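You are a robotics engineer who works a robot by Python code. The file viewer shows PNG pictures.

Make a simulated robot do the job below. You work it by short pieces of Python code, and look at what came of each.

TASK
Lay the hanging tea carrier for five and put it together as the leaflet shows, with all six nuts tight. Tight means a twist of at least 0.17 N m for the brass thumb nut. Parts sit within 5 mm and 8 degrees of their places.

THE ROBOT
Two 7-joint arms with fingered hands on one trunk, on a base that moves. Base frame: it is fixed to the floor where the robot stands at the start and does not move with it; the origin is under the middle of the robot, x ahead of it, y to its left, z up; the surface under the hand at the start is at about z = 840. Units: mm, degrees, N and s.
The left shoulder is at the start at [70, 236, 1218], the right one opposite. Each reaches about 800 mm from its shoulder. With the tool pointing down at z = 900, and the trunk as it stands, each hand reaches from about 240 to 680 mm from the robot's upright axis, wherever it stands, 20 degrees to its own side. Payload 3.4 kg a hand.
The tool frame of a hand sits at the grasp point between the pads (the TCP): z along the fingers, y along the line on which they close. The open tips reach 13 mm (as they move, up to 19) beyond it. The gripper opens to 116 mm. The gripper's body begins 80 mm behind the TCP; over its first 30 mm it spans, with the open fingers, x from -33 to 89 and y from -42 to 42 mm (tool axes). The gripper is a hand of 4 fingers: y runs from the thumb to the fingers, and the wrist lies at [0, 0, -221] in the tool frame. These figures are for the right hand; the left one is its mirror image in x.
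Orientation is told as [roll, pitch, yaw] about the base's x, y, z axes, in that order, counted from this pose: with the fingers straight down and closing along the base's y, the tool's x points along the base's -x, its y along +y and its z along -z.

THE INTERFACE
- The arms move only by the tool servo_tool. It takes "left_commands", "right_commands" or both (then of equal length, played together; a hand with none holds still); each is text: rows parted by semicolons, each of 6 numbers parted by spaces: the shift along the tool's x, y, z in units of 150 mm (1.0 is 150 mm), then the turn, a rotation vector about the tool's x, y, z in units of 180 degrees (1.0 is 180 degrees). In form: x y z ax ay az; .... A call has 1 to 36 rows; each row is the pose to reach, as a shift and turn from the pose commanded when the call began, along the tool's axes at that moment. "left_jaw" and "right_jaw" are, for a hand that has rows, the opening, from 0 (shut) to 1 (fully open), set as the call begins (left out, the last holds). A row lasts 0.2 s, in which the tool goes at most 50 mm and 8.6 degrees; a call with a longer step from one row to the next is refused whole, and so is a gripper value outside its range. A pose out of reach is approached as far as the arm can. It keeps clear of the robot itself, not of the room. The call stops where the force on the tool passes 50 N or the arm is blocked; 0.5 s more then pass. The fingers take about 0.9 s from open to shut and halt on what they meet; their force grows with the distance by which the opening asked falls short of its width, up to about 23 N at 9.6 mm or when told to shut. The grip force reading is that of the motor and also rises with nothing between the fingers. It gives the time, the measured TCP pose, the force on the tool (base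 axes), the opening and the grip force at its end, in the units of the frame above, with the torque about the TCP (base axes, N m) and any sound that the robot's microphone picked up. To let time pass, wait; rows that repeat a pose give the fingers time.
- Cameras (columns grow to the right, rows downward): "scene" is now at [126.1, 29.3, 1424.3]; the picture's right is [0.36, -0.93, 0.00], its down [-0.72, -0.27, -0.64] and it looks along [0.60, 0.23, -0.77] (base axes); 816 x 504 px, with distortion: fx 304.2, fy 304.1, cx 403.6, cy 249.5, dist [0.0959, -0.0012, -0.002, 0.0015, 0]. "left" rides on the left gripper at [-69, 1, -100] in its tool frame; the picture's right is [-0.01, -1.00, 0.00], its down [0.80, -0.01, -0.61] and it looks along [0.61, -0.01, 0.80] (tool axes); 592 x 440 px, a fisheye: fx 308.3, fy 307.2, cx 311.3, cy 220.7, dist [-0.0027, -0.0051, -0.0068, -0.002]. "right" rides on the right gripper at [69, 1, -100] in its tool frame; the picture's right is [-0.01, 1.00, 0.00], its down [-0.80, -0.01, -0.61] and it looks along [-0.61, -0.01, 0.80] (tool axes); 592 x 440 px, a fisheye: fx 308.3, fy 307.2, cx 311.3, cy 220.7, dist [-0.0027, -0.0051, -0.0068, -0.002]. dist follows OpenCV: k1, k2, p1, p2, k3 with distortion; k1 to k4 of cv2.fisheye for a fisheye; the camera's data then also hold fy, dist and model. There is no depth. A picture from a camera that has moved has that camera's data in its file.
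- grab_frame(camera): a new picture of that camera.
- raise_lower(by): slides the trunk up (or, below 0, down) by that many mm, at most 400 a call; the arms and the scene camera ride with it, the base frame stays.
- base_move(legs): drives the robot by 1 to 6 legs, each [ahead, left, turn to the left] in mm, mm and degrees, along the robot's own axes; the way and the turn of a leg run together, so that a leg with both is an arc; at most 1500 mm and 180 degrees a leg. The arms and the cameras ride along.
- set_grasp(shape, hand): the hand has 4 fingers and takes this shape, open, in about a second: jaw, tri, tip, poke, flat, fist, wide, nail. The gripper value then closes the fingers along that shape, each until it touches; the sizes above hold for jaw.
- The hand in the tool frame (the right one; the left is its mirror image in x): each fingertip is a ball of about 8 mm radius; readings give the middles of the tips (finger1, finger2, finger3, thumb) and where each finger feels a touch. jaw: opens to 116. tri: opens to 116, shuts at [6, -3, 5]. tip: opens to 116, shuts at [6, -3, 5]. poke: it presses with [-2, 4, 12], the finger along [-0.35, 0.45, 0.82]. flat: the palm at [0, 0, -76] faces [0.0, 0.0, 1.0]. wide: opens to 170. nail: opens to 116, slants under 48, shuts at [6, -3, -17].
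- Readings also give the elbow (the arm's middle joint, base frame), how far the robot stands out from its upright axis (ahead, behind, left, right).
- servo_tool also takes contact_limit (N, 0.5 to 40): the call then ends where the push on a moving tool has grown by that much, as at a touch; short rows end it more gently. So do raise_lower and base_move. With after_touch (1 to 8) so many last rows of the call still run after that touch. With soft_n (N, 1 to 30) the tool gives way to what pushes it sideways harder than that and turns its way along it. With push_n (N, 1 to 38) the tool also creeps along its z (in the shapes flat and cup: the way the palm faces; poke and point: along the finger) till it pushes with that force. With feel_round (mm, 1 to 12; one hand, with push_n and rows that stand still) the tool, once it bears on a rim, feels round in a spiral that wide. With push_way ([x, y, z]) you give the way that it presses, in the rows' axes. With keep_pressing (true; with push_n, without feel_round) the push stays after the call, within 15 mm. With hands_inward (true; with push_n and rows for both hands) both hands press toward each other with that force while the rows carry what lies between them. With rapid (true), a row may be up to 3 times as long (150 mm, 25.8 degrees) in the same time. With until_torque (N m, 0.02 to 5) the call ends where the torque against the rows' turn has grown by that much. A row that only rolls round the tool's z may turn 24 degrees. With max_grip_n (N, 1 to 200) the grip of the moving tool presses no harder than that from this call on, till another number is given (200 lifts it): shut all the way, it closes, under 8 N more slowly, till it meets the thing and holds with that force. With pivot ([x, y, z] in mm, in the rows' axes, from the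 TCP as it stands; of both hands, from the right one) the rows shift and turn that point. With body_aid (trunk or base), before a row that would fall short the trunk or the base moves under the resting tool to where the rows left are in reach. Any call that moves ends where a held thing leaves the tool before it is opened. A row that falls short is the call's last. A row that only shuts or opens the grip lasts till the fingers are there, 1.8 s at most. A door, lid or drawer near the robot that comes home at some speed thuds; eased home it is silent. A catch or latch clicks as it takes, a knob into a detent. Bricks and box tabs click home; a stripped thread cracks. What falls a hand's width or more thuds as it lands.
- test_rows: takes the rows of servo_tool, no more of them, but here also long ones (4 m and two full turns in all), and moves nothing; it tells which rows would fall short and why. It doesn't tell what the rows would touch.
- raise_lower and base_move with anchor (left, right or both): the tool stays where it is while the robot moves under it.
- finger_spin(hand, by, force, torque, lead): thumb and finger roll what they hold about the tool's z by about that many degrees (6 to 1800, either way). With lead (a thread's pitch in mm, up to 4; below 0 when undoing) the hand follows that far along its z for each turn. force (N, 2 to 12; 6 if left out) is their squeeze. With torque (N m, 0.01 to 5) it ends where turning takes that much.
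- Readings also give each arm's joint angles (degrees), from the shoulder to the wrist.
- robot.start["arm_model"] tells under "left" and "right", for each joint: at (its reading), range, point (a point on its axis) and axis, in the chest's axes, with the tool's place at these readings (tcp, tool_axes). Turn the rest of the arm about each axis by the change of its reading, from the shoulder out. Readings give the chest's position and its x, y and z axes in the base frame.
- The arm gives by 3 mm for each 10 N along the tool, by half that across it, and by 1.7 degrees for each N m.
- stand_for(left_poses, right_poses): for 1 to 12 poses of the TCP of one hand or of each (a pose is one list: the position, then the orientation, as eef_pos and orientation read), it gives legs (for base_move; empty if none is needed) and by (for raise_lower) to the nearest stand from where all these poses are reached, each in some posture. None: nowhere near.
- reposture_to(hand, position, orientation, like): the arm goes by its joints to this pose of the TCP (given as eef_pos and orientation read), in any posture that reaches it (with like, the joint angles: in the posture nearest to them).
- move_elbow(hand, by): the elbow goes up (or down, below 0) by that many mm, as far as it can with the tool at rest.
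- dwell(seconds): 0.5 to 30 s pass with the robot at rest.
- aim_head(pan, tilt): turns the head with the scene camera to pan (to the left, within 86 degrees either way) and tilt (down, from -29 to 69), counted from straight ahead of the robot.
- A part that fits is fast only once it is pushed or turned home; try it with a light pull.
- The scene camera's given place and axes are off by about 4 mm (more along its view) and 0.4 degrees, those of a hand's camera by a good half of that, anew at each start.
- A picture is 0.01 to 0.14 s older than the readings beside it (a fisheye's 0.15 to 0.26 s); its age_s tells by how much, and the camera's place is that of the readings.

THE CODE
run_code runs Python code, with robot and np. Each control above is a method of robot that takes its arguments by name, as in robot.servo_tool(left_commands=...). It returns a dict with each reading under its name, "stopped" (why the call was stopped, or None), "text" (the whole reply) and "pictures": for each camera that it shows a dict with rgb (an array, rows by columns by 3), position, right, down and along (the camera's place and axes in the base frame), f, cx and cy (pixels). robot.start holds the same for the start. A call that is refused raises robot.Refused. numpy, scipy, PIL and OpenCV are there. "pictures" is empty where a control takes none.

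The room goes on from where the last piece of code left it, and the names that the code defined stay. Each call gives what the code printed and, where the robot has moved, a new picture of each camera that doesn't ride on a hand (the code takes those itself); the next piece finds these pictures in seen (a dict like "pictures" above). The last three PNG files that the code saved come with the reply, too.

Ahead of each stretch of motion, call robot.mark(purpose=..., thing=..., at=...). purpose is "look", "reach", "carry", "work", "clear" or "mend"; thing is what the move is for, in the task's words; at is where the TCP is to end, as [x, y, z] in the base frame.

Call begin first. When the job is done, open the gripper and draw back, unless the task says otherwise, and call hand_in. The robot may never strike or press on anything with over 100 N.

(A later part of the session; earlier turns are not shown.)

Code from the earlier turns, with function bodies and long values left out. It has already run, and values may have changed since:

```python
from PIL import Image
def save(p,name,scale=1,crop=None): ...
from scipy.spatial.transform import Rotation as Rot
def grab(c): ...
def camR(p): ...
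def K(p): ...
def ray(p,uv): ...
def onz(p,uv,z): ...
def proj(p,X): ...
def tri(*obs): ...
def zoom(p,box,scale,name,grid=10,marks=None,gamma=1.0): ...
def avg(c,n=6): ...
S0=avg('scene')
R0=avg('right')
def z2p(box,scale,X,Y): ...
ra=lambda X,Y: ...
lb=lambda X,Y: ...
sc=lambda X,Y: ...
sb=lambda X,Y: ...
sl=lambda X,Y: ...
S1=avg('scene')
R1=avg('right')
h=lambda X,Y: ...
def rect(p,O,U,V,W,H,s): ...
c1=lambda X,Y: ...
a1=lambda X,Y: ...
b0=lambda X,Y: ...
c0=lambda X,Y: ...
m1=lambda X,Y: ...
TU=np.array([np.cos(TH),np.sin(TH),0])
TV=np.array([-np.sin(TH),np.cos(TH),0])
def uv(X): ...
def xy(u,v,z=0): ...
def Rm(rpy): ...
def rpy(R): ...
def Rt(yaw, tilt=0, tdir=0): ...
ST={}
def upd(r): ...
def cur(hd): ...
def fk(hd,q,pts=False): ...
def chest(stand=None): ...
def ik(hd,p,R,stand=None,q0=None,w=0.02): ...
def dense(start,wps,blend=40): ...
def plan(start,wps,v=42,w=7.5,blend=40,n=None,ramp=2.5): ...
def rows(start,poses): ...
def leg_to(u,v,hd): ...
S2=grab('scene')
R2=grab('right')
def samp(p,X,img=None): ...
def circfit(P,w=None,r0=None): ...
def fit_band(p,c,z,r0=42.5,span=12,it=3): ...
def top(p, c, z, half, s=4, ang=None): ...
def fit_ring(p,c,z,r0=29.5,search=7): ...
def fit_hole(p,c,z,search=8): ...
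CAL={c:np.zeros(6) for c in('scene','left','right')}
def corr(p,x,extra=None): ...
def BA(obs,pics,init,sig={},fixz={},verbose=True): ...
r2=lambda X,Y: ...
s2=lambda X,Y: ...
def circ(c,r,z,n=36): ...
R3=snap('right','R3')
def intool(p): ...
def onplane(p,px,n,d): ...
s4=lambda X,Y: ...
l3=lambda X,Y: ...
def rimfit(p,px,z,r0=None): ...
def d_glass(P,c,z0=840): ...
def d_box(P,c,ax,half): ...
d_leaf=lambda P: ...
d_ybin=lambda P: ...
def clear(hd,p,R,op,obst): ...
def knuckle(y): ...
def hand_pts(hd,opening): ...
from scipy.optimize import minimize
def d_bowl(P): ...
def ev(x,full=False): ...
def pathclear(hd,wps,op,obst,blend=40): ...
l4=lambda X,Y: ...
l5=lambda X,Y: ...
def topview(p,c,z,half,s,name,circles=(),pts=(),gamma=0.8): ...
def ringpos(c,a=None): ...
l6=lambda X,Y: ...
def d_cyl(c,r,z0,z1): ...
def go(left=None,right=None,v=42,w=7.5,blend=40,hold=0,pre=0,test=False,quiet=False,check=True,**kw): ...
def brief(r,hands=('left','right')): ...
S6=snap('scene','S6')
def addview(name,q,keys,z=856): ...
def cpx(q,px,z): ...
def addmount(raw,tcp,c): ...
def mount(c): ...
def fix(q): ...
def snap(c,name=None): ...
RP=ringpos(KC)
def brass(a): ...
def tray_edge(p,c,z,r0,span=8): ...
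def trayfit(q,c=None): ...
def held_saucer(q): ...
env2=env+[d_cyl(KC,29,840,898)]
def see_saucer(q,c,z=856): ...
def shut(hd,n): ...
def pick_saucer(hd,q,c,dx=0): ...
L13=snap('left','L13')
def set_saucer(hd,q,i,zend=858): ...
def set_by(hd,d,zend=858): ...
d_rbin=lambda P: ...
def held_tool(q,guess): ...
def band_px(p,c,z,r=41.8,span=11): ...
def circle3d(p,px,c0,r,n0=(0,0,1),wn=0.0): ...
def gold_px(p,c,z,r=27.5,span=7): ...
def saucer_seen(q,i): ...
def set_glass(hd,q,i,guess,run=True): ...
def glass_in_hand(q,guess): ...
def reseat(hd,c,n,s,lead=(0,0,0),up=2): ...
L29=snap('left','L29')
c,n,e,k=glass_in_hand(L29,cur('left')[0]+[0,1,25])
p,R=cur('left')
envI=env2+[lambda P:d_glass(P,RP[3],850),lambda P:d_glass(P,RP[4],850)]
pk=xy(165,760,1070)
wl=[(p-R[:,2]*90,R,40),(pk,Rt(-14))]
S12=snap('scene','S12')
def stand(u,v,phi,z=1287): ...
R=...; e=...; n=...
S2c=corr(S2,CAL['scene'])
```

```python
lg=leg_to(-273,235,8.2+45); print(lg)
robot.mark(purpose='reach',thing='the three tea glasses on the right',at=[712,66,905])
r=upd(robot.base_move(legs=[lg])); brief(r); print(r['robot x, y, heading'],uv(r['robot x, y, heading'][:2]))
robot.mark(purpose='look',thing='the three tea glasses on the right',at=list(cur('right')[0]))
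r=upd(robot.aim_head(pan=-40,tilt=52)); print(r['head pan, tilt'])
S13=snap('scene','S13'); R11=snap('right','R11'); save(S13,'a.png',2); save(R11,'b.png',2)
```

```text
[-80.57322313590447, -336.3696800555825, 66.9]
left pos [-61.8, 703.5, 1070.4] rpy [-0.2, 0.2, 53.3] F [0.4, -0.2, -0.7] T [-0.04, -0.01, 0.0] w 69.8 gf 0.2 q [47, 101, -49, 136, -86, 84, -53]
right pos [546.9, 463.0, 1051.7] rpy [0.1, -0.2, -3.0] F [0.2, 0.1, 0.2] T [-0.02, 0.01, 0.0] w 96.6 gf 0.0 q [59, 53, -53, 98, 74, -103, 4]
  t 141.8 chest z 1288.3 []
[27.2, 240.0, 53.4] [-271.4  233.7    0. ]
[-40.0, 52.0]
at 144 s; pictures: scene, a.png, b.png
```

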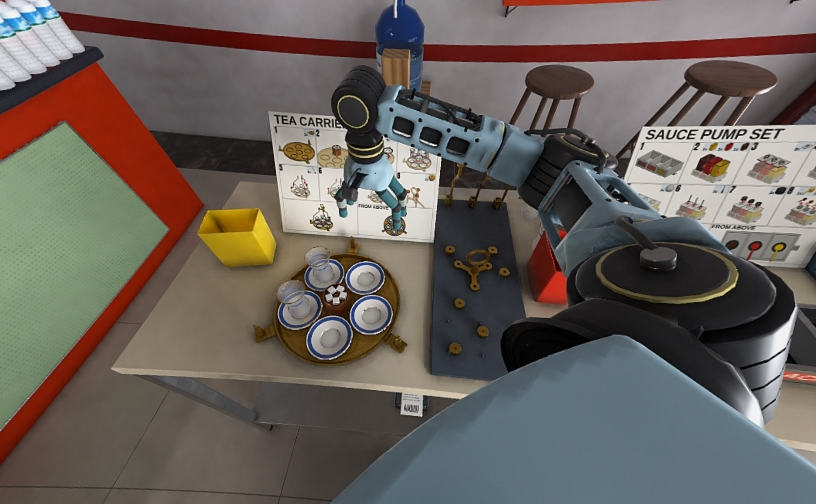

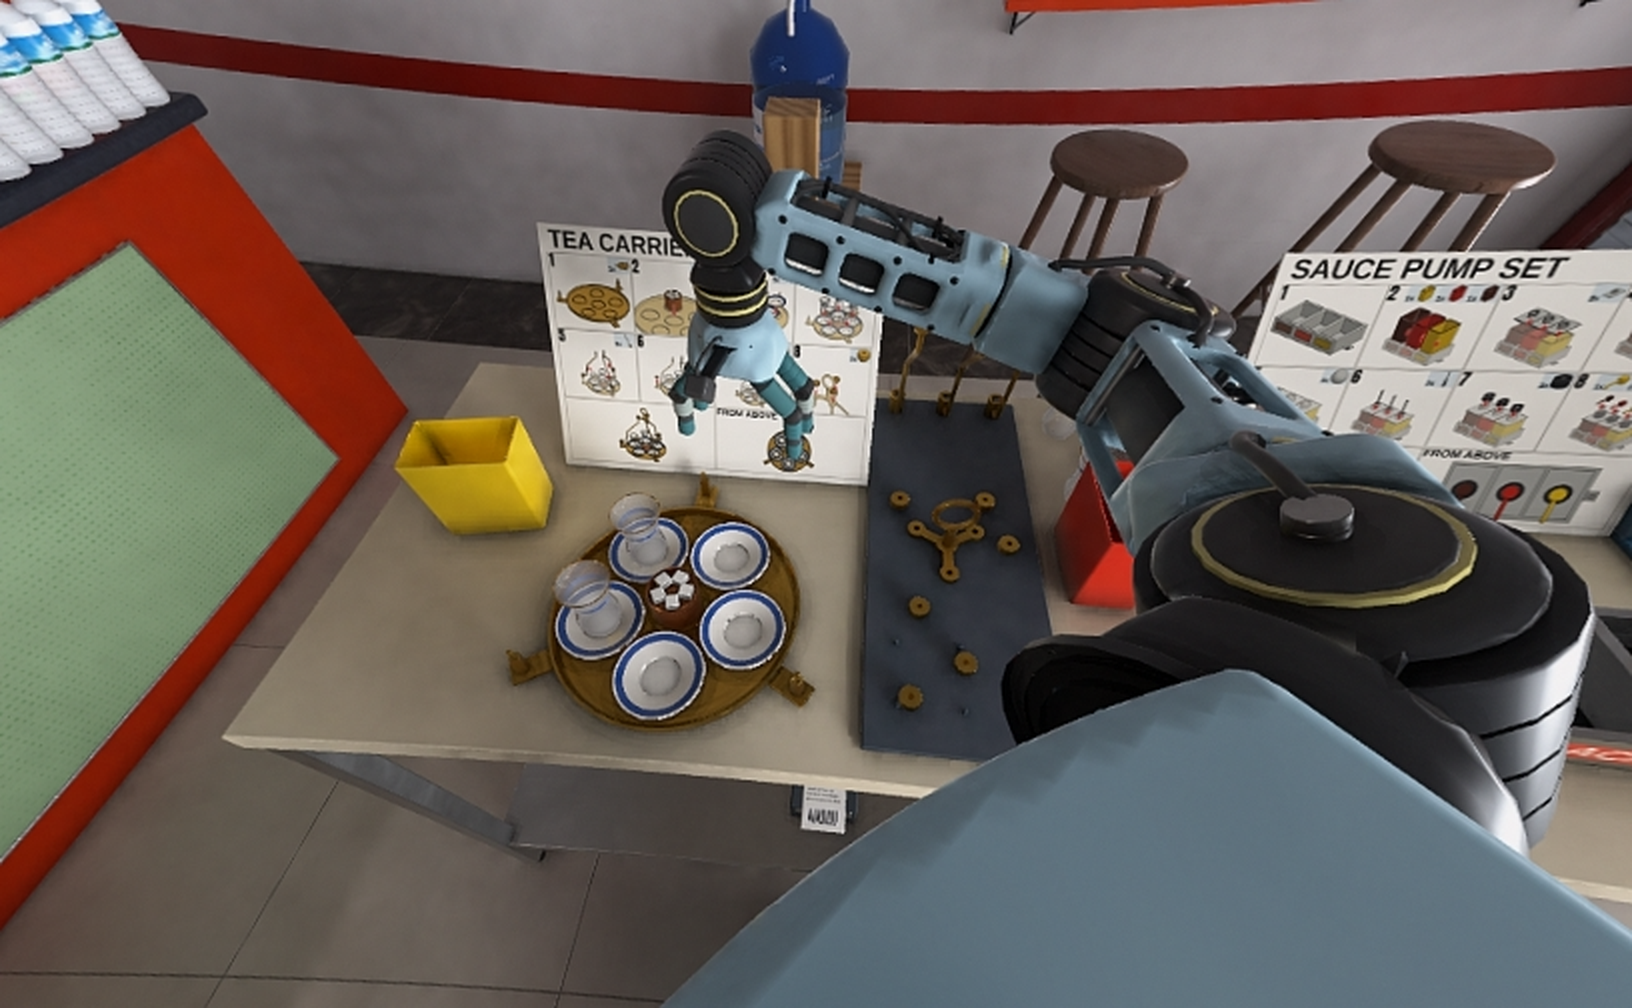

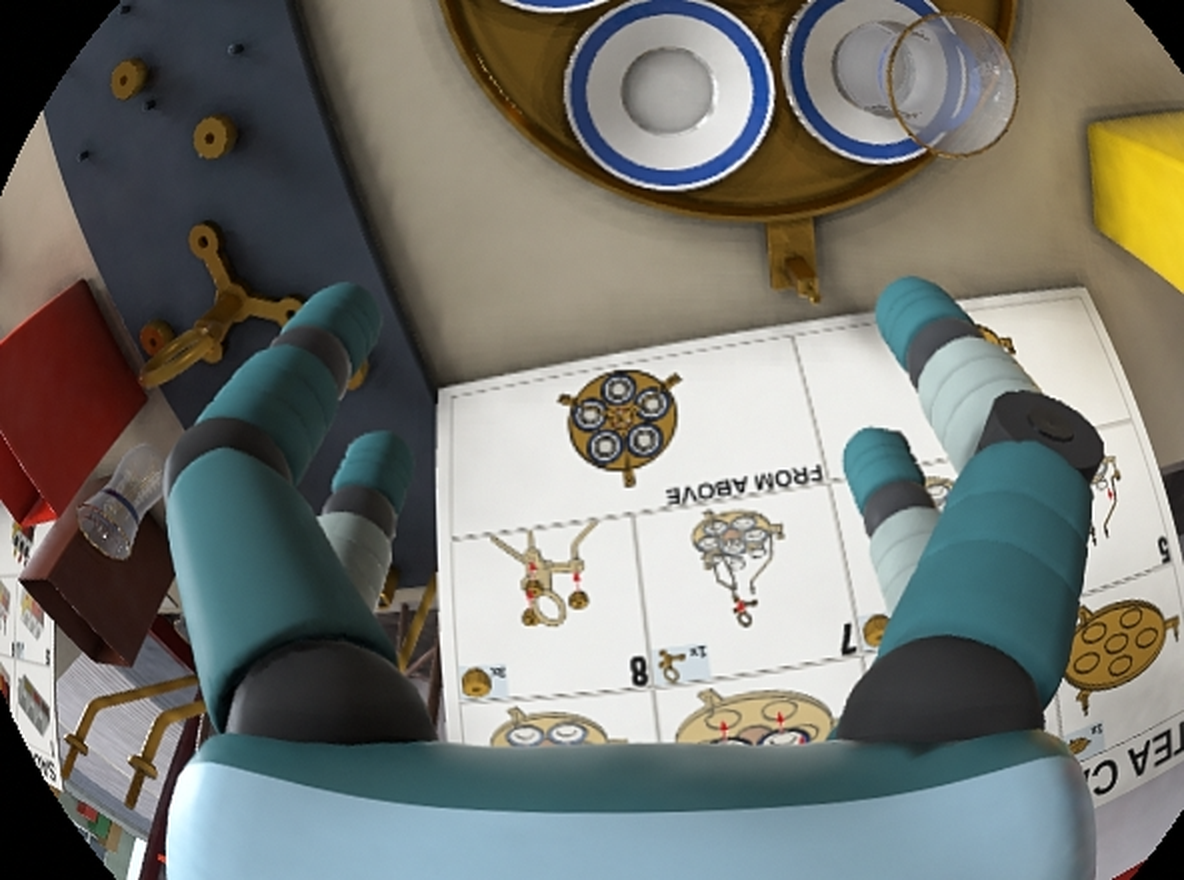

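```python
O=xy(539,669,1098); V=(xy(372,666,846)-O); Hh=np.linalg.norm(V); V/=Hh; U=-TV
def leafcrop(q,x0,y0,w,h_,s): return rect(q,O+U*x0+V*y0,U,V,w,h_,s)
Image.fromarray(leafcrop(R11,200,115,220,185,7)).save('a.png')
Image.fromarray(leafcrop(R11,260,215,90,85,14)).save('b.png')
Image.fromarray(np.hstack([leafcrop(corr(R1,CAL['right']),60,205,100,95,8),leafcrop(fix(L13),60,205,100,95,8)])).save('c.png')
```

```text
at 144 s; pictures: a.png, b.png, c.png
```

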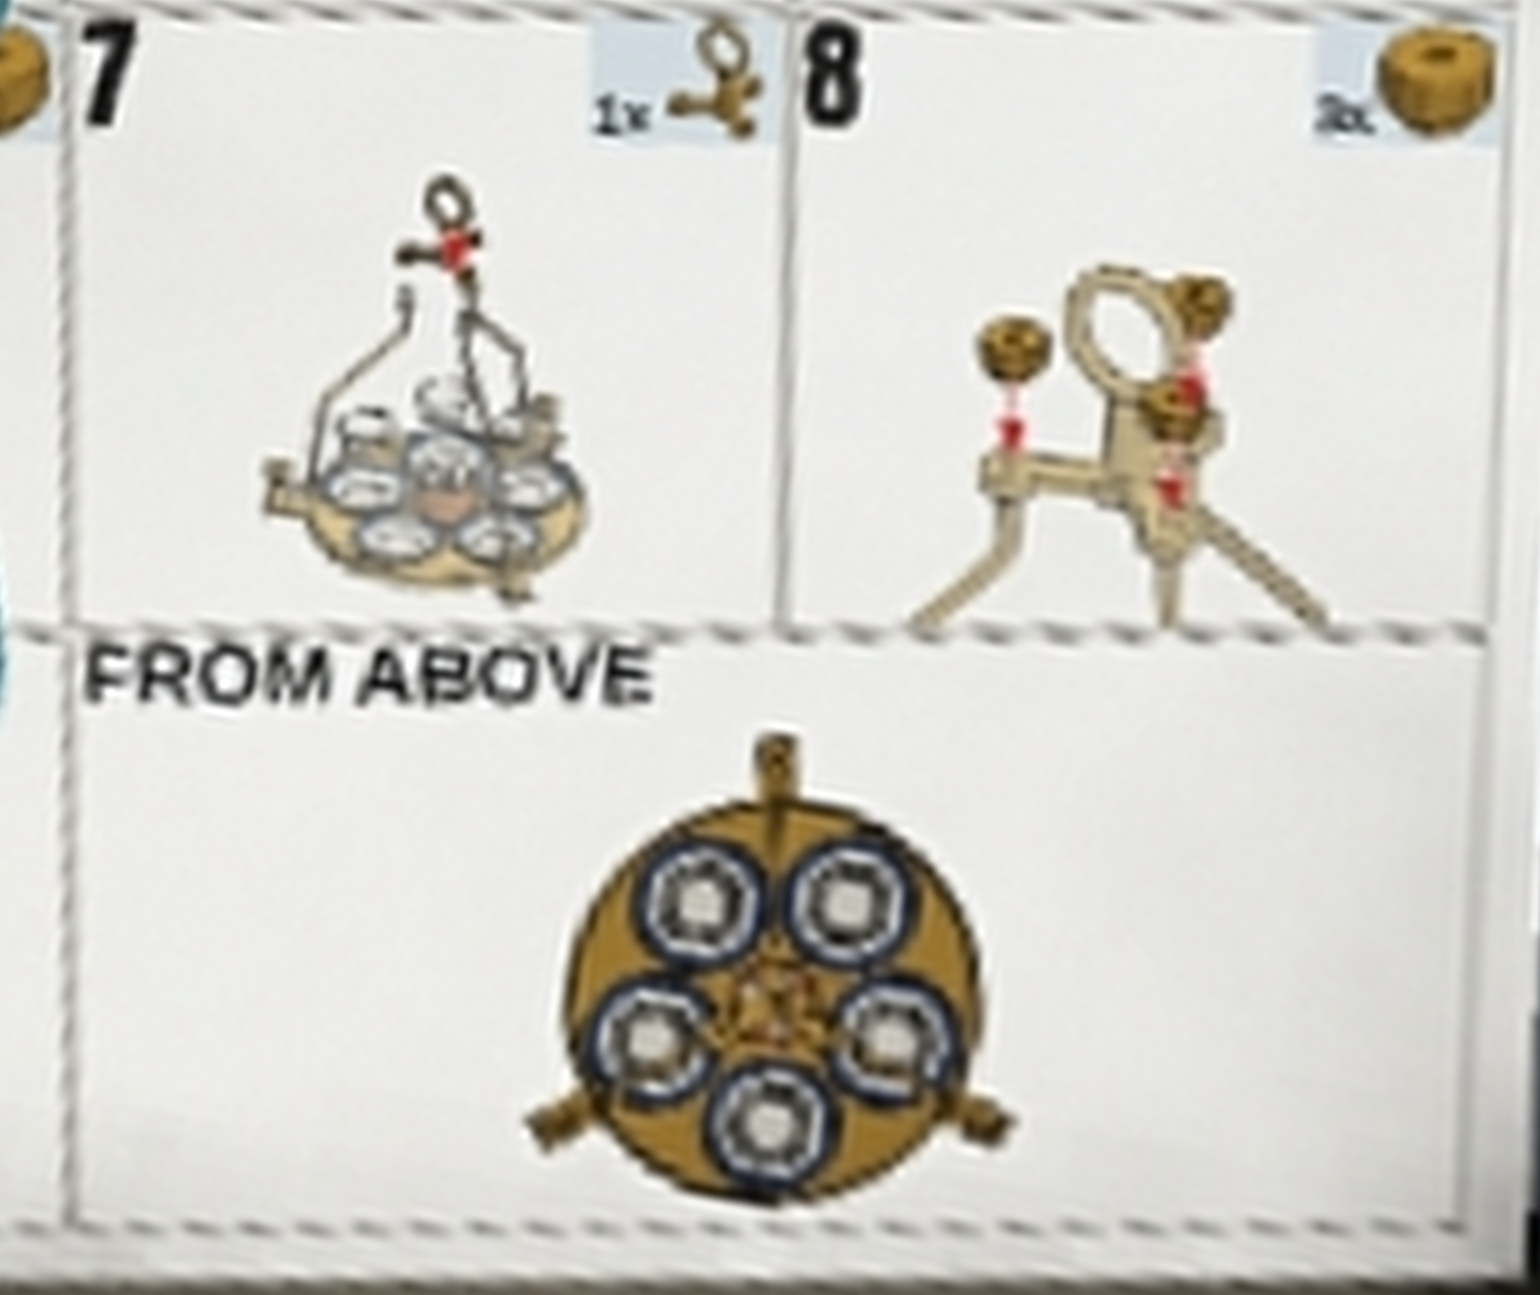

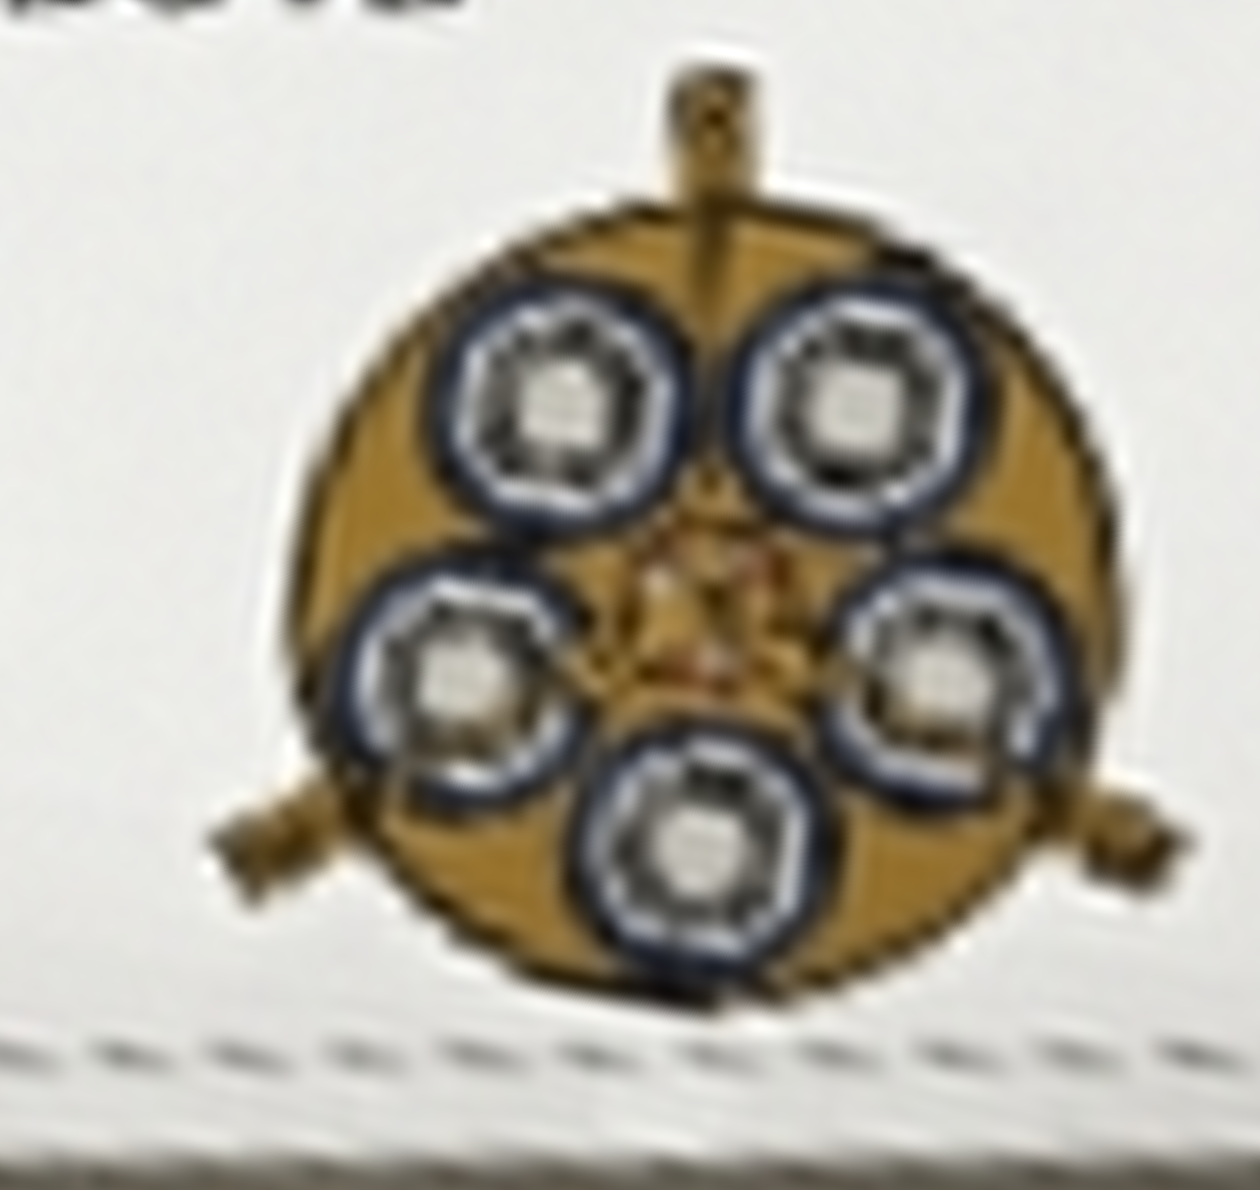

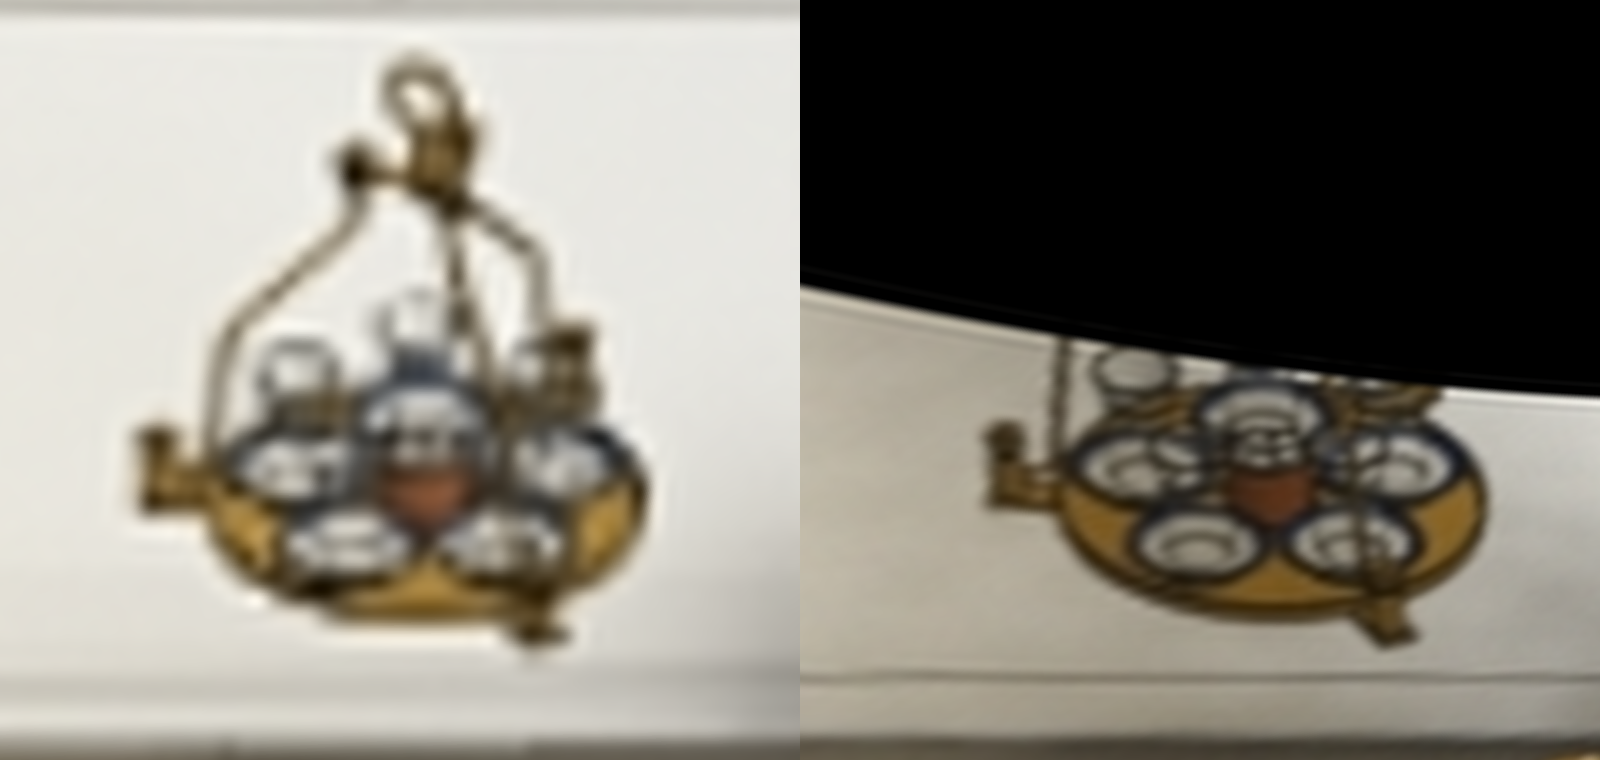

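```python
S12f=fix(S12); R0c=corr(R0,CAL['right']); S0c=corr(S0,CAL['scene']); S1c=corr(S1,CAL['scene']); R3f=fix(R3); R2c=corr(R2,CAL['right']); R1c=corr(R1,CAL['right'])
zoom(fix(S6),(570,160,740,320),8,'a.png',gamma=0.7); zoom(R11,(0,130,110,420),5,'b.png',gamma=0.6); zoom(R0c,(280,200,480,380),6,'c.png',gamma=0.6)
```

```text
at 144 s; pictures: a.png, b.png, c.png
```

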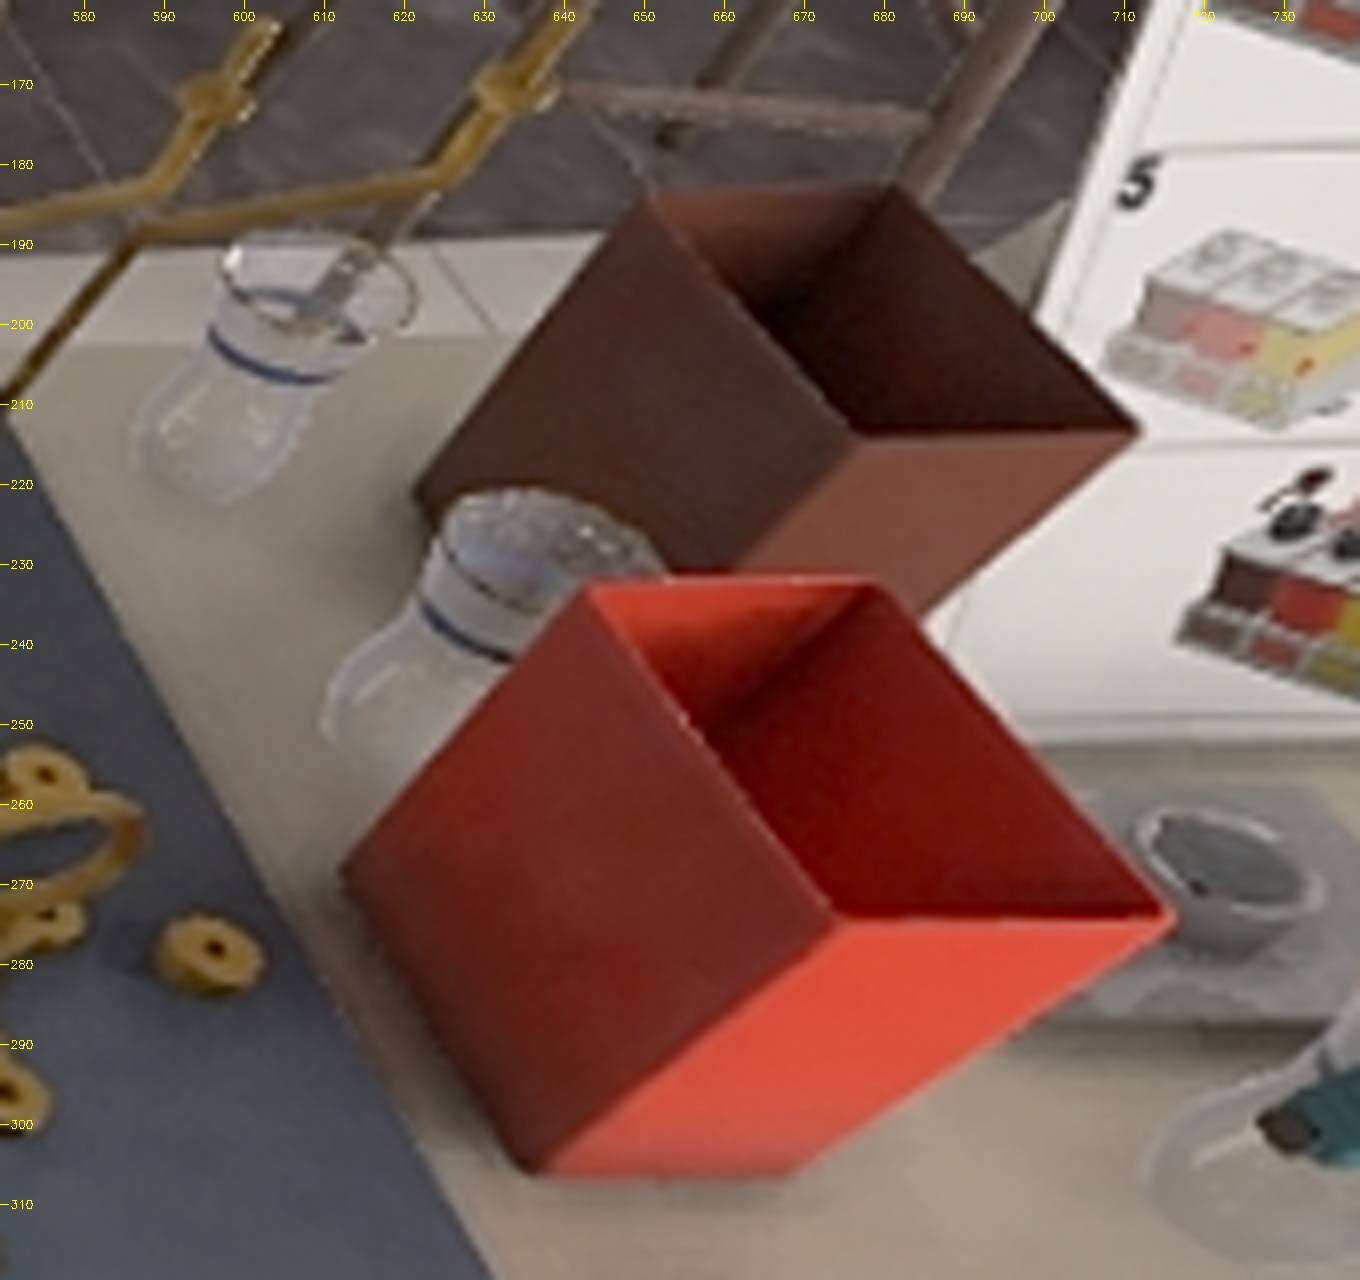

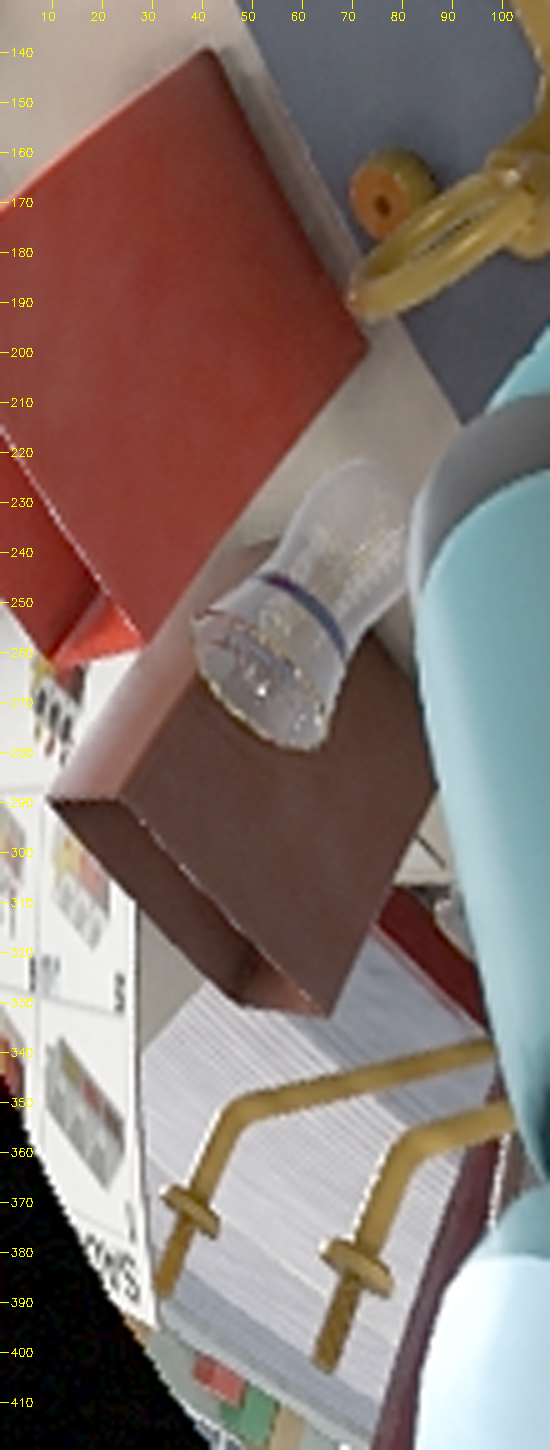

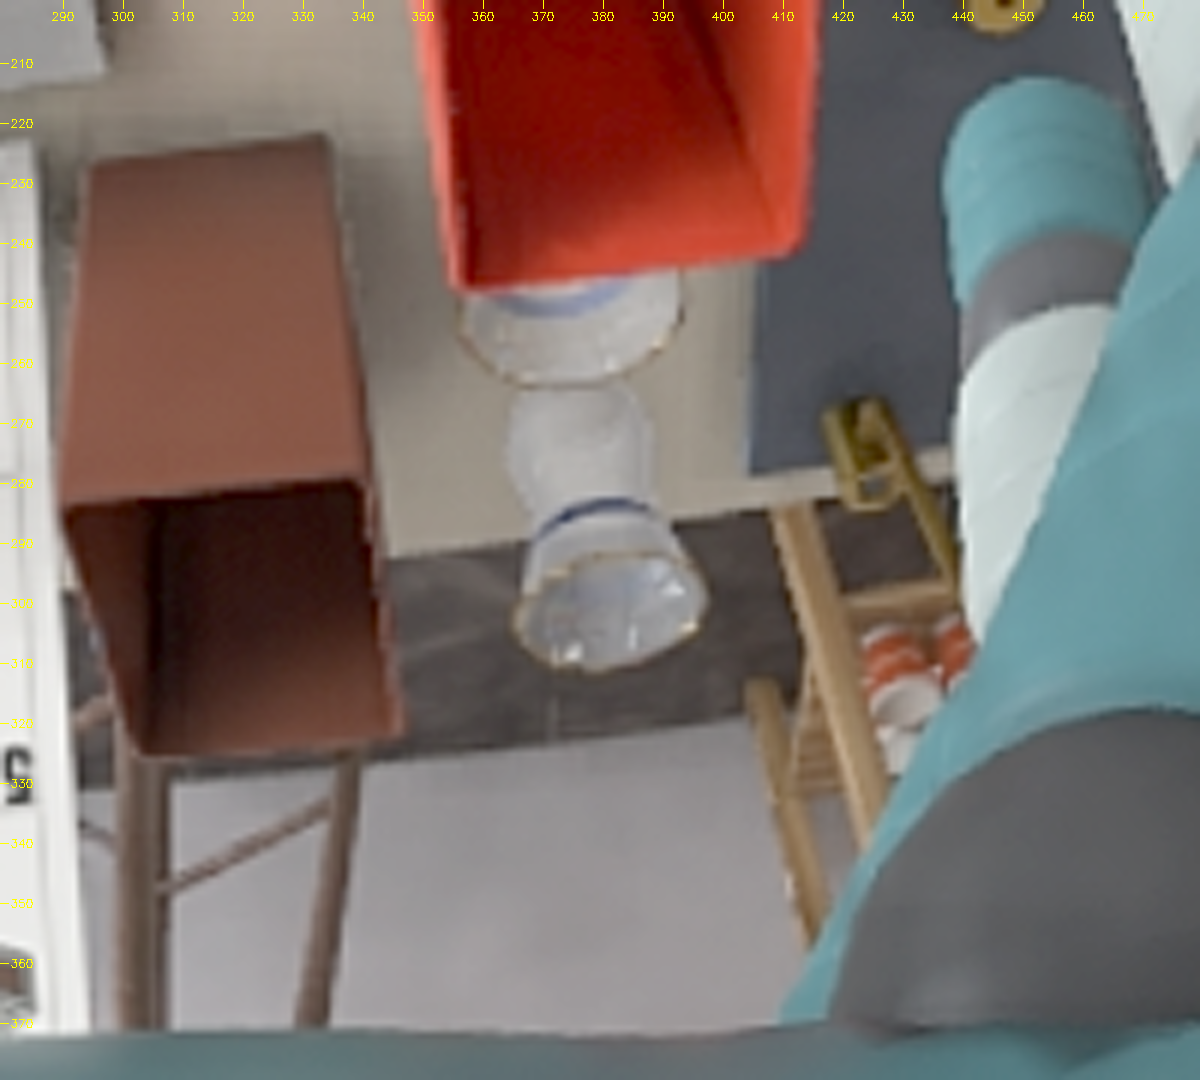

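```python
A_=lambda X,Y:(fix(S6),z2p((570,160),8,X,Y)); B_=lambda X,Y:(R11,z2p((0,130),5,X,Y)); C_=lambda X,Y:(R0c,z2p((280,200),6,X,Y)); D_=lambda X,Y:(R0c,ra(X,Y)); F_=lambda X,Y:(S0c,c0(X,Y))
M={}
for n,ob in [('redFL',[A_(590,585),B_(143,648),C_(802,250)]),('redFR',[A_(880,580),B_(52,668),C_(450,293)]),('redNL',[A_(838,922),D_(831,652)]),('redNR',[A_(1177,916),D_(563,680)]),
 ('brNL',[A_(855,437),B_(120,800),C_(368,477)]),('brNR',[A_(1142,432),B_(47,800),C_(60,508)]),('brFL',[A_(648,192),B_(330,1018),C_(408,735)]),('brFR',[A_(893,182),C_(135,757)]),
 ('G2',[A_(555,552),B_(260,679),C_(571,305)]),('G3',[A_(319,287),C_(611,611),(S0c,sc(282,121)),(S1c,m1(903,377))]),
 ('r3collar',[A_(515,90),B_(191,1211),F_(975,358)]),('r3bend2',[A_(440,175),B_(233,1108)]),('r2collar',[A_(214,98),B_(357,1268),F_(576,312)]),('r2bend2',[A_(152,190),B_(410,1143)]),('r3tip',[B_(162,1298),F_(990,232)]),('r2tip',[B_(323,1372),F_(576,186)])]:
    X,e=tri(*ob); M[n]=X; print(n,X,e,uv(X))
def binfn(NL,NR,FL,FR):
    c=(NL+NR+FL+FR)/4; a=(FL+FR-NL-NR); a[2]=0; a/=np.linalg.norm(a); b=np.cross([0,0,1],a)
    hl=max(abs((q-c)@a) for q in(NL,NR,FL,FR)); hw=max(abs((q-c)@b) for q in(NL,NR,FL,FR)); print('bin',uv(c),hl,hw,np.degrees(np.arctan2(a[1],a[0])))
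    return lambda P:d_box(P,np.r_[c[:2],(c[2]+840)/2],[a,b,[0,0,1]],np.array([hl,hw,(c[2]-840)/2]))
d_rbin=binfn(M['redNL'],M['redNR'],M['redFL'],M['redFR']); d_bbin=binfn(M['brNL'],M['brNR'],M['brFL'],M['brFR'])
```

```text
redFL [655.7 101.  972.3] [0.5 0.4 0.2] [330.9   6.5 972.3]
redFR [668.7  26.9 969.1] [0.2 0.1 0. ] [333.2 -68.8 969.1]
redNL [545.4  85.2 971.9] [0.1 0.1] [219.5   6.6 971.9]
redNR [555.6  13.9 972.5] [0.5 0.5] [219.3 -65.5 972.5]
brNL [723.6  12.6 971.4] [0.6 0.7 0.3] [385.5 -90.7 971.4]
brNR [734.3 -58.9 970. ] [0.1 0.9 0.8] [ 385.9 -163.   970. ]
brFL [832.4  29.3 971.6] [1.6 1.1 0.6] [495.6 -89.7 971.6]
brFR [848.1 -45.  967.8] [0.6 0.6] [ 500.4 -165.5  967.8]
G2 [714.6  65.5 925.6] [2.2 1.6 0.6] [384.1 -37.1 925.6]
G3 [837.7  94.4 926.8] [0.9 0.1 0.8 0.6] [510.1 -26.1 926.8]
r3collar [ 702.8  170.4 1095.2] [0.2 0.6 0.8] [ 387.4   68.4 1095.2]
r3bend2 [ 703.1  171.8 1067.4] [1.3 1.3] [ 387.9   69.7 1067.4]
r2collar [ 693.8  239.4 1095.2] [0.6 0.9 0.5] [ 388.3  138.  1095.2]
r2bend2 [ 694.2  240.6 1065.9] [0.7 0.7] [ 388.9  139.1 1065.9]
r3tip [ 702.7  170.2 1117.7] [0.2 0.2] [ 387.3   68.2 1117.7]
r2tip [ 692.7  239.1 1118. ] [0.1 0.1] [ 387.1  137.9 1118. ]
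bin [275.7 -30.3 971.4] 58.02565091028346 37.59322668275188 7.3363096310640445
bin [ 441.8 -127.2  970.2] 58.851089853822145 37.90957952748413 7.821920358707692
at 144 s; pictures: none, as the robot has not moved
```

```python
ROD=np.array([[0,852],[0,879]]),
def rod_line(v):
    return np.array([xy(529,v,865),xy(503,v,865),xy(492,v,968),xy(389,v,1066),xy(388,v,1118)])
def d_poly(L,r):
    def f(P):
        d=np.full(len(P),1e9)
        for a,b in zip(L[:-1],L[1:]):
            t=np.clip((P-a)@(b-a)/((b-a)@(b-a)),0,1); d=np.minimum(d,np.linalg.norm(P-a-t[:,None]*(b-a),axis=1))
        return d-r
    return f
def d_rod(v):
    f=d_poly(rod_line(v),4); g=d_cyl(xy(388,v),11,1093,1098); return lambda P:np.minimum(f(P),g(P))
G2=M['G2'][:2]; G3=M['G3'][:2]
SH=lambda: chest()[0]+chest()[1]@np.array([66.9,-237.6,0])
print(uv(SH()))
def search(G,obs,starts,zs=(903,),op=64,maxreach=565,wt=0.15):
    def ev2(x,z,full=False):
        yaw,ty,tx=x
        R=Rm([0,0,yaw])@Rot.from_euler('yx',[ty,tx],degrees=True).as_matrix(); p=np.r_[G,z]-R[:,2]*5
        c=np.min([clear('right',p-R[:,2]*s,R,op,obs) for s in(0,10,20,35,50,70,90,110)],0)
        reach=np.linalg.norm(p-R[:,2]*221-SH())
        if full: return p,R,c,reach
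        return -min(c.min(),12)+max(0,reach-maxreach)+wt*np.hypot(ty,tx)
    for z in zs:
        for s0 in starts:
            s=minimize(ev2,s0,args=(z,),method='Nelder-Mead',options=dict(maxfev=150,initial_simplex=np.array(s0)+np.r_[np.zeros((1,3)),np.diag([10,8,8])]))
            p,R,c,re=ev2(s.x,z,True); print(z,s.x,c,round(re),'wrist lean (u,v)',-221*np.array([R[:,2]@TU,R[:,2]@TV]).round(2))
    return ev2
ev2=search(G2,[d_rbin,d_bbin,d_rod(68),lambda P:d_glass(P,G3)],[(y,0,0) for y in(-170,-127,-82,-37,8,53,98)],zs=(900,910))
```

```text
[ -55.2  112.9 1288.2]
900 [-162.1    1.8  -11.8] [ 2.2  2.2  2.2 67.3] 468 wrist lean (u,v) [-13.3  44.2]
900 [-116.1  -17.6   14.2] [ 1.3  1.3  6.6 17.2] 565 wrist lean (u,v) [79.6 26.5]
900 [-83.4  -2.2  20.1] [ 4.9  7.5  5.4 18.1] 565 wrist lean (u,v) [77.3  6.6]
900 [-30.8   0.7  15.1] [ 0.3  0.3  0.3 35.2] 519 wrist lean (u,v) [37.6 44.2]
900 [18.8 -4.1 12.9] [ 3.5  3.5  3.5 73.8] 459 wrist lean (u,v) [-24.3  46.4]
900 [54.4 25.2 -6.5] [ 2.3  2.3  2.3 20.8] 563 wrist lean (u,v) [81.8 53. ]
900 [ 94.    9.1 -21.1] [ 5.2 17.2 28.7 16.8] 565 wrist lean (u,v) [81.8 28.7]
910 [-161.4    4.1  -13.8] [ 4.4  4.4  4.4 73.8] 454 wrist lean (u,v) [-24.3  48.6]
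910 [-113.4  -15.4   16.3] [ 1.3  1.3  9.5 19.9] 565 wrist lean (u,v) [81.8 17.7]
910 [-83.5  -2.4  20.9] [ 5.1 15.4  5.4 20.8] 565 wrist lean (u,v) [79.6  6.6]
910 [-28.2  -0.8  17. ] [ 1.3  1.2  1.2 40.4] 512 wrist lean (u,v) [35.4 53. ]
910 [18.6 -3.9 13.7] [ 4.7  4.2  4.2 73.8] 455 wrist lean (u,v) [-24.3  48.6]
910 [53.8 26.8 -6.9] [ 2.7  2.7  2.7 24.1] 565 wrist lean (u,v) [86.2 55.2]
910 [ 94.2   8.5 -21.8] [ 5.4 22.7 31.4 19.8] 565 wrist lean (u,v) [84.  26.5]
at 144 s; pictures: none, as the robot has not moved
```

```python
def gpose(G,z,x):
    yaw,ty,tx,dx,dy=x
    R=Rm([0,0,yaw])@Rot.from_euler('yx',[ty,tx],degrees=True).as_matrix(); return np.r_[G,z]+R[:,0]*dx+R[:,1]*dy-R[:,2]*5,R
def search5(G,obs,starts,z=906,maxreach=566,wt=0.15,cap=12):
    for s0 in starts:
        def f(x,full=False):
            p,R=gpose(G,z,x); op=62+2*abs(x[4])+abs(x[3])
            c=np.min([clear('right',p-R[:,2]*s,R,op,obs) for s in(0,10,20,35,50,70,90,110)],0); re=np.linalg.norm(p-R[:,2]*221-SH())
            if full: return op,c,re,R
            return -min(c.min(),cap)+max(0,re-maxreach)+wt*np.hypot(x[1],x[2])+2*max(0,abs(x[3])-3)+2*max(0,abs(x[4])-6)
        s=minimize(f,s0,method='Nelder-Mead',options=dict(maxfev=400,initial_simplex=np.array(s0)+np.r_[np.zeros((1,5)),np.diag([8,5,5,2,3])]))
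        op,c,re,R=f(s.x,True); print(s.x,'op',round(op),c,round(re),'lean',-221*np.array([R[:,2]@TU,R[:,2]@TV]).round(2))
obs2=[d_rbin,d_bbin,d_rod(68),lambda P:d_glass(P,G3)]
search5(G2,obs2,[(18,-4,13,0,0),(18,-4,10,0,4),(-83,-2,20,0,0),(-83,-2,18,2,4),(-95,-2,18,2,4),(-161,4,-13,0,-3)])
print('G3'); search5(G3,[d_bbin,d_rod(68),lambda P:d_glass(P,G2)],[(8,-12,0,0,0),(-82,0,-12,0,0),(-172,12,0,0,0),(-40,-8,-8,0,0),(-125,8,-8,0,0)],z=900,maxreach=570)
```

```text
[17.1 -4.  11.  -0.4  6. ] op 74 [ 5.8  5.8  5.8 74.4] 459 lean [-22.1  39.8]
[17.2 -4.8 11.2 -2.   6. ] op 76 [ 6.1  6.1  6.1 73.1] 457 lean [-24.3  39.8]
[-83.5  -2.2  20.8  -0.    0.1] op 62 [ 6.  11.8  6.  19.9] 566 lean [79.6  6.6]
[-83.5  -2.3  19.8  -0.    4.3] op 71 [ 5.8 11.2  5.8 15.5] 566 lean [75.1  6.6]
[-83.2  -1.7  19.6   0.    4.7] op 71 [ 5.7 10.4  6.8 15.2] 566 lean [75.1  4.4]
[-162.8    3.5  -10.7    1.1   -6. ] op 75 [ 5.6  5.6  5.8 73.6] 461 lean [-19.9  37.6]
G3
[ 0.2 -9.1  3.2 -0.7  6. ] op 75 [10.4 10.5 50.5] 570 lean [-33.1  17.7]
[-92.   -0.5  -7.8   1.   -6. ] op 75 [20.5 13.5 21.4] 570 lean [-28.7   6.6]
[-180.     8.9   -5.1   -0.    -3.7] op 69 [10.5 10.5 61. ] 570 lean [-30.9  24.3]
[-46.4  -6.4 -11.8   3.    5.2] op 75 [ 8.6  8.6 24.3] 560 lean [-50.8  -6.6]
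[-101.7    2.    -7.7    3.    -6. ] op 77 [22.1 23.8 23. ] 570 lean [-30.9   2.2]
at 144 s; pictures: none, as the robot has not moved
```

```python
p,R=cur('right'); c_,Rc=chest(); _,_,JP=fk('right',ST['right_joint angles'],True); JP=c_+JP@Rc.T
print(JP, p-R[:,2]*221)
W=p-R[:,2]*221; fa=JP[5]-JP[4]; fa/=np.linalg.norm(fa); ax=np.cross(fa,R[:,2]); ax/=np.linalg.norm(ax); print(fa*100,ax*100)
e1=np.cross(ax,R[:,2]); t=np.linspace(0,2*np.pi,40)
cy=np.concatenate([W+ax*s+38*(np.cos(t)[:,None]*e1+np.sin(t)[:,None]*R[:,2]) for s in(-40,40)])
box=np.array([p+R@np.array([x,y,z]) for x in(55,89) for y in(-15,15) for z in(-85,-120)])
neck=np.concatenate([p+R[:,2]*z+36*(np.cos(t)[:,None]*R[:,0]+np.sin(t)[:,None]*R[:,1]) for z in(-140,)])
zoom(S13,(315,55,425,240),7,'a.png',marks=proj(S13,np.r_[cy,box,neck]),gamma=0.6)
```

```text
[[ 204.6  191.1 1288.3]
 [ 258.4  151.3 1288.2]
 [ 336.3  145.8 1263.2]
 [ 521.9  161.  1210.3]
 [ 548.2  257.6 1225.4]
 [ 545.7  458.2 1274. ]
 [ 545.9  458.3 1219. ]] [ 546.2  462.7 1272.6]
[-1.2 97.2 23.5] [-100.    -1.1   -0.4]
at 144 s; pictures: a.png
```

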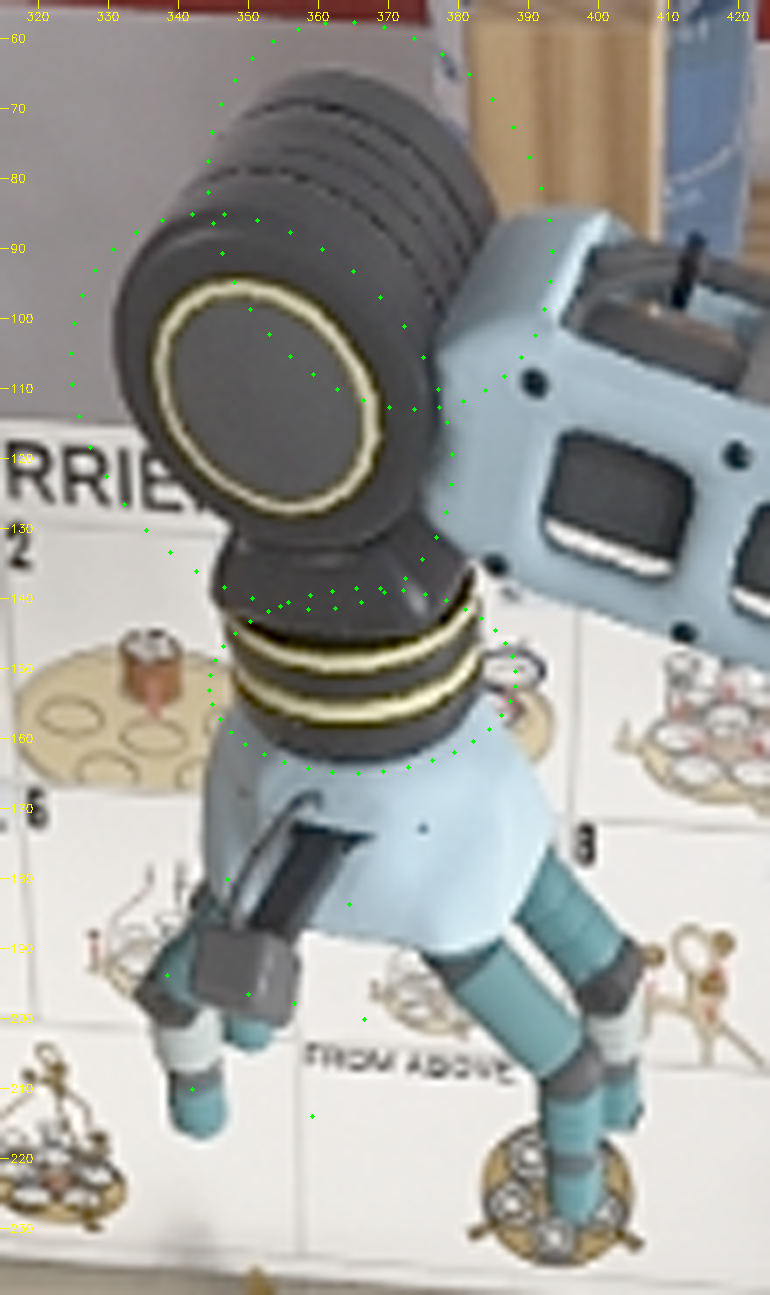

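```python
def hand_pts(hd,opening):
    y=opening/2+8; ky,kz=knuckle(y); out=[]
    def seg(a,b,ra,rb,n=5):
        for t in np.linspace(0,1,n): out.append(np.r_[np.array(a)*(1-t)+np.array(b)*t,ra*(1-t)+rb*t])
    for sx in(-19,19):
        for sy in(-1,1):
            tip=(sx,sy*y,5); kn=(sx,sy*(ky-1),kz)
            seg((sx,sy*27,-78),kn,13,12.5,6); seg(kn,tip,11,8,8)
            for z in(-92,-108): out.append([sx*0.8,sy*25,z,18])
    s=-1 if hd=='left' else 1
    seg((s*35,0,-105),(s*62,0,-108),11,11,3); seg((s*76,0,-108),(s*76,0,-112),16,16,2)
    seg((-s*38,0,-85),(-s*38,0,-105),12,12,2)
    seg((0,0,-125),(0,0,-185),32,32,4); seg((0,0,-215),(0,0,-221),45,47,2)
    return np.array(out,float)
search5(G2,obs2,[(18,-4,13,0,0),(-83,-2,20,0,0)])
for x in[(16,-3,13,0,3),(16,-3,14,0,2),(18,-4,14,0,3)]:
    p,R=gpose(G2,906,x); print(x,np.min([clear('right',p-R[:,2]*s,R,66,obs2) for s in range(0,130,10)],0))
```

```text
[17.6 -3.3 11.  -0.3  6. ] op 74 [ 6.1  6.1  6.1 73.9] 461 lean [-19.9  39.8]
[-83.2  -1.6  20.8   0.    0. ] op 62 [ 6.  14.2  6.7 20.2] 566 lean [77.3  4.4]
(16, -3, 13, 0, 3) [ 7.6  5.3 -0.4 75.1]
(16, -3, 14, 0, 2) [ 7.6  5.3 -0.8 75.2]
(18, -4, 14, 0, 3) [ 4.5  6.9  3.  73.7]
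at 144 s; pictures: none, as the robot has not moved
```

```python
obs2g=obs2+[lambda P:d_glass(P,G2)]
for x in[(16,-3,13,0,3),(12,-2,15,0,3),(10,-1,16,0,2),(12,-2,13,0,5)]:
    p,R=gpose(G2,906,x); print(x,np.min([clear('right',p+[0,0,s],R,66,obs2g) for s in range(0,130,10)],0))
pG2,RG2=gpose(G2,906,(12,-2,15,0,3))
wr=[(xy(268,200,1070),Rt(5),80),(xy(285,-20,1060),RG2,60),(pG2+[0,0,110],RG2,25),(pG2+[0,0,80],RG2)]
allR=obs2+[d_rod(138),d_rod(207),d_leaf,d_cyl(xy(281,145),30,850,950)]
print(pathclear('right',wr,80,allR)); go(right=wr,test=True)
```

```text
(16, -3, 13, 0, 3) [ 7.6  5.3  7.5 75.1  4.3]
(12, -2, 15, 0, 3) [12.9  5.9 -3.5 77.5  4.1]
(10, -1, 16, 0, 2) [16.1  5.3 -8.5 76.2  4.7]
(12, -2, 13, 0, 5) [13.   5.8  1.9 77.   2.6]
[ 19.9  22.3  19.2  92.8  68.7  70.8 158.5  93.4]
15 rows: every row is in reach
right fingertips at the last pose, as now bent (base frame): [[684.0, 118.0, 970.0], [721.0, 126.0, 973.0], [744.0, 18.0, 1001.0], [708.0, 11.0, 1001.0]]
at 144 s; pictures: scene
```

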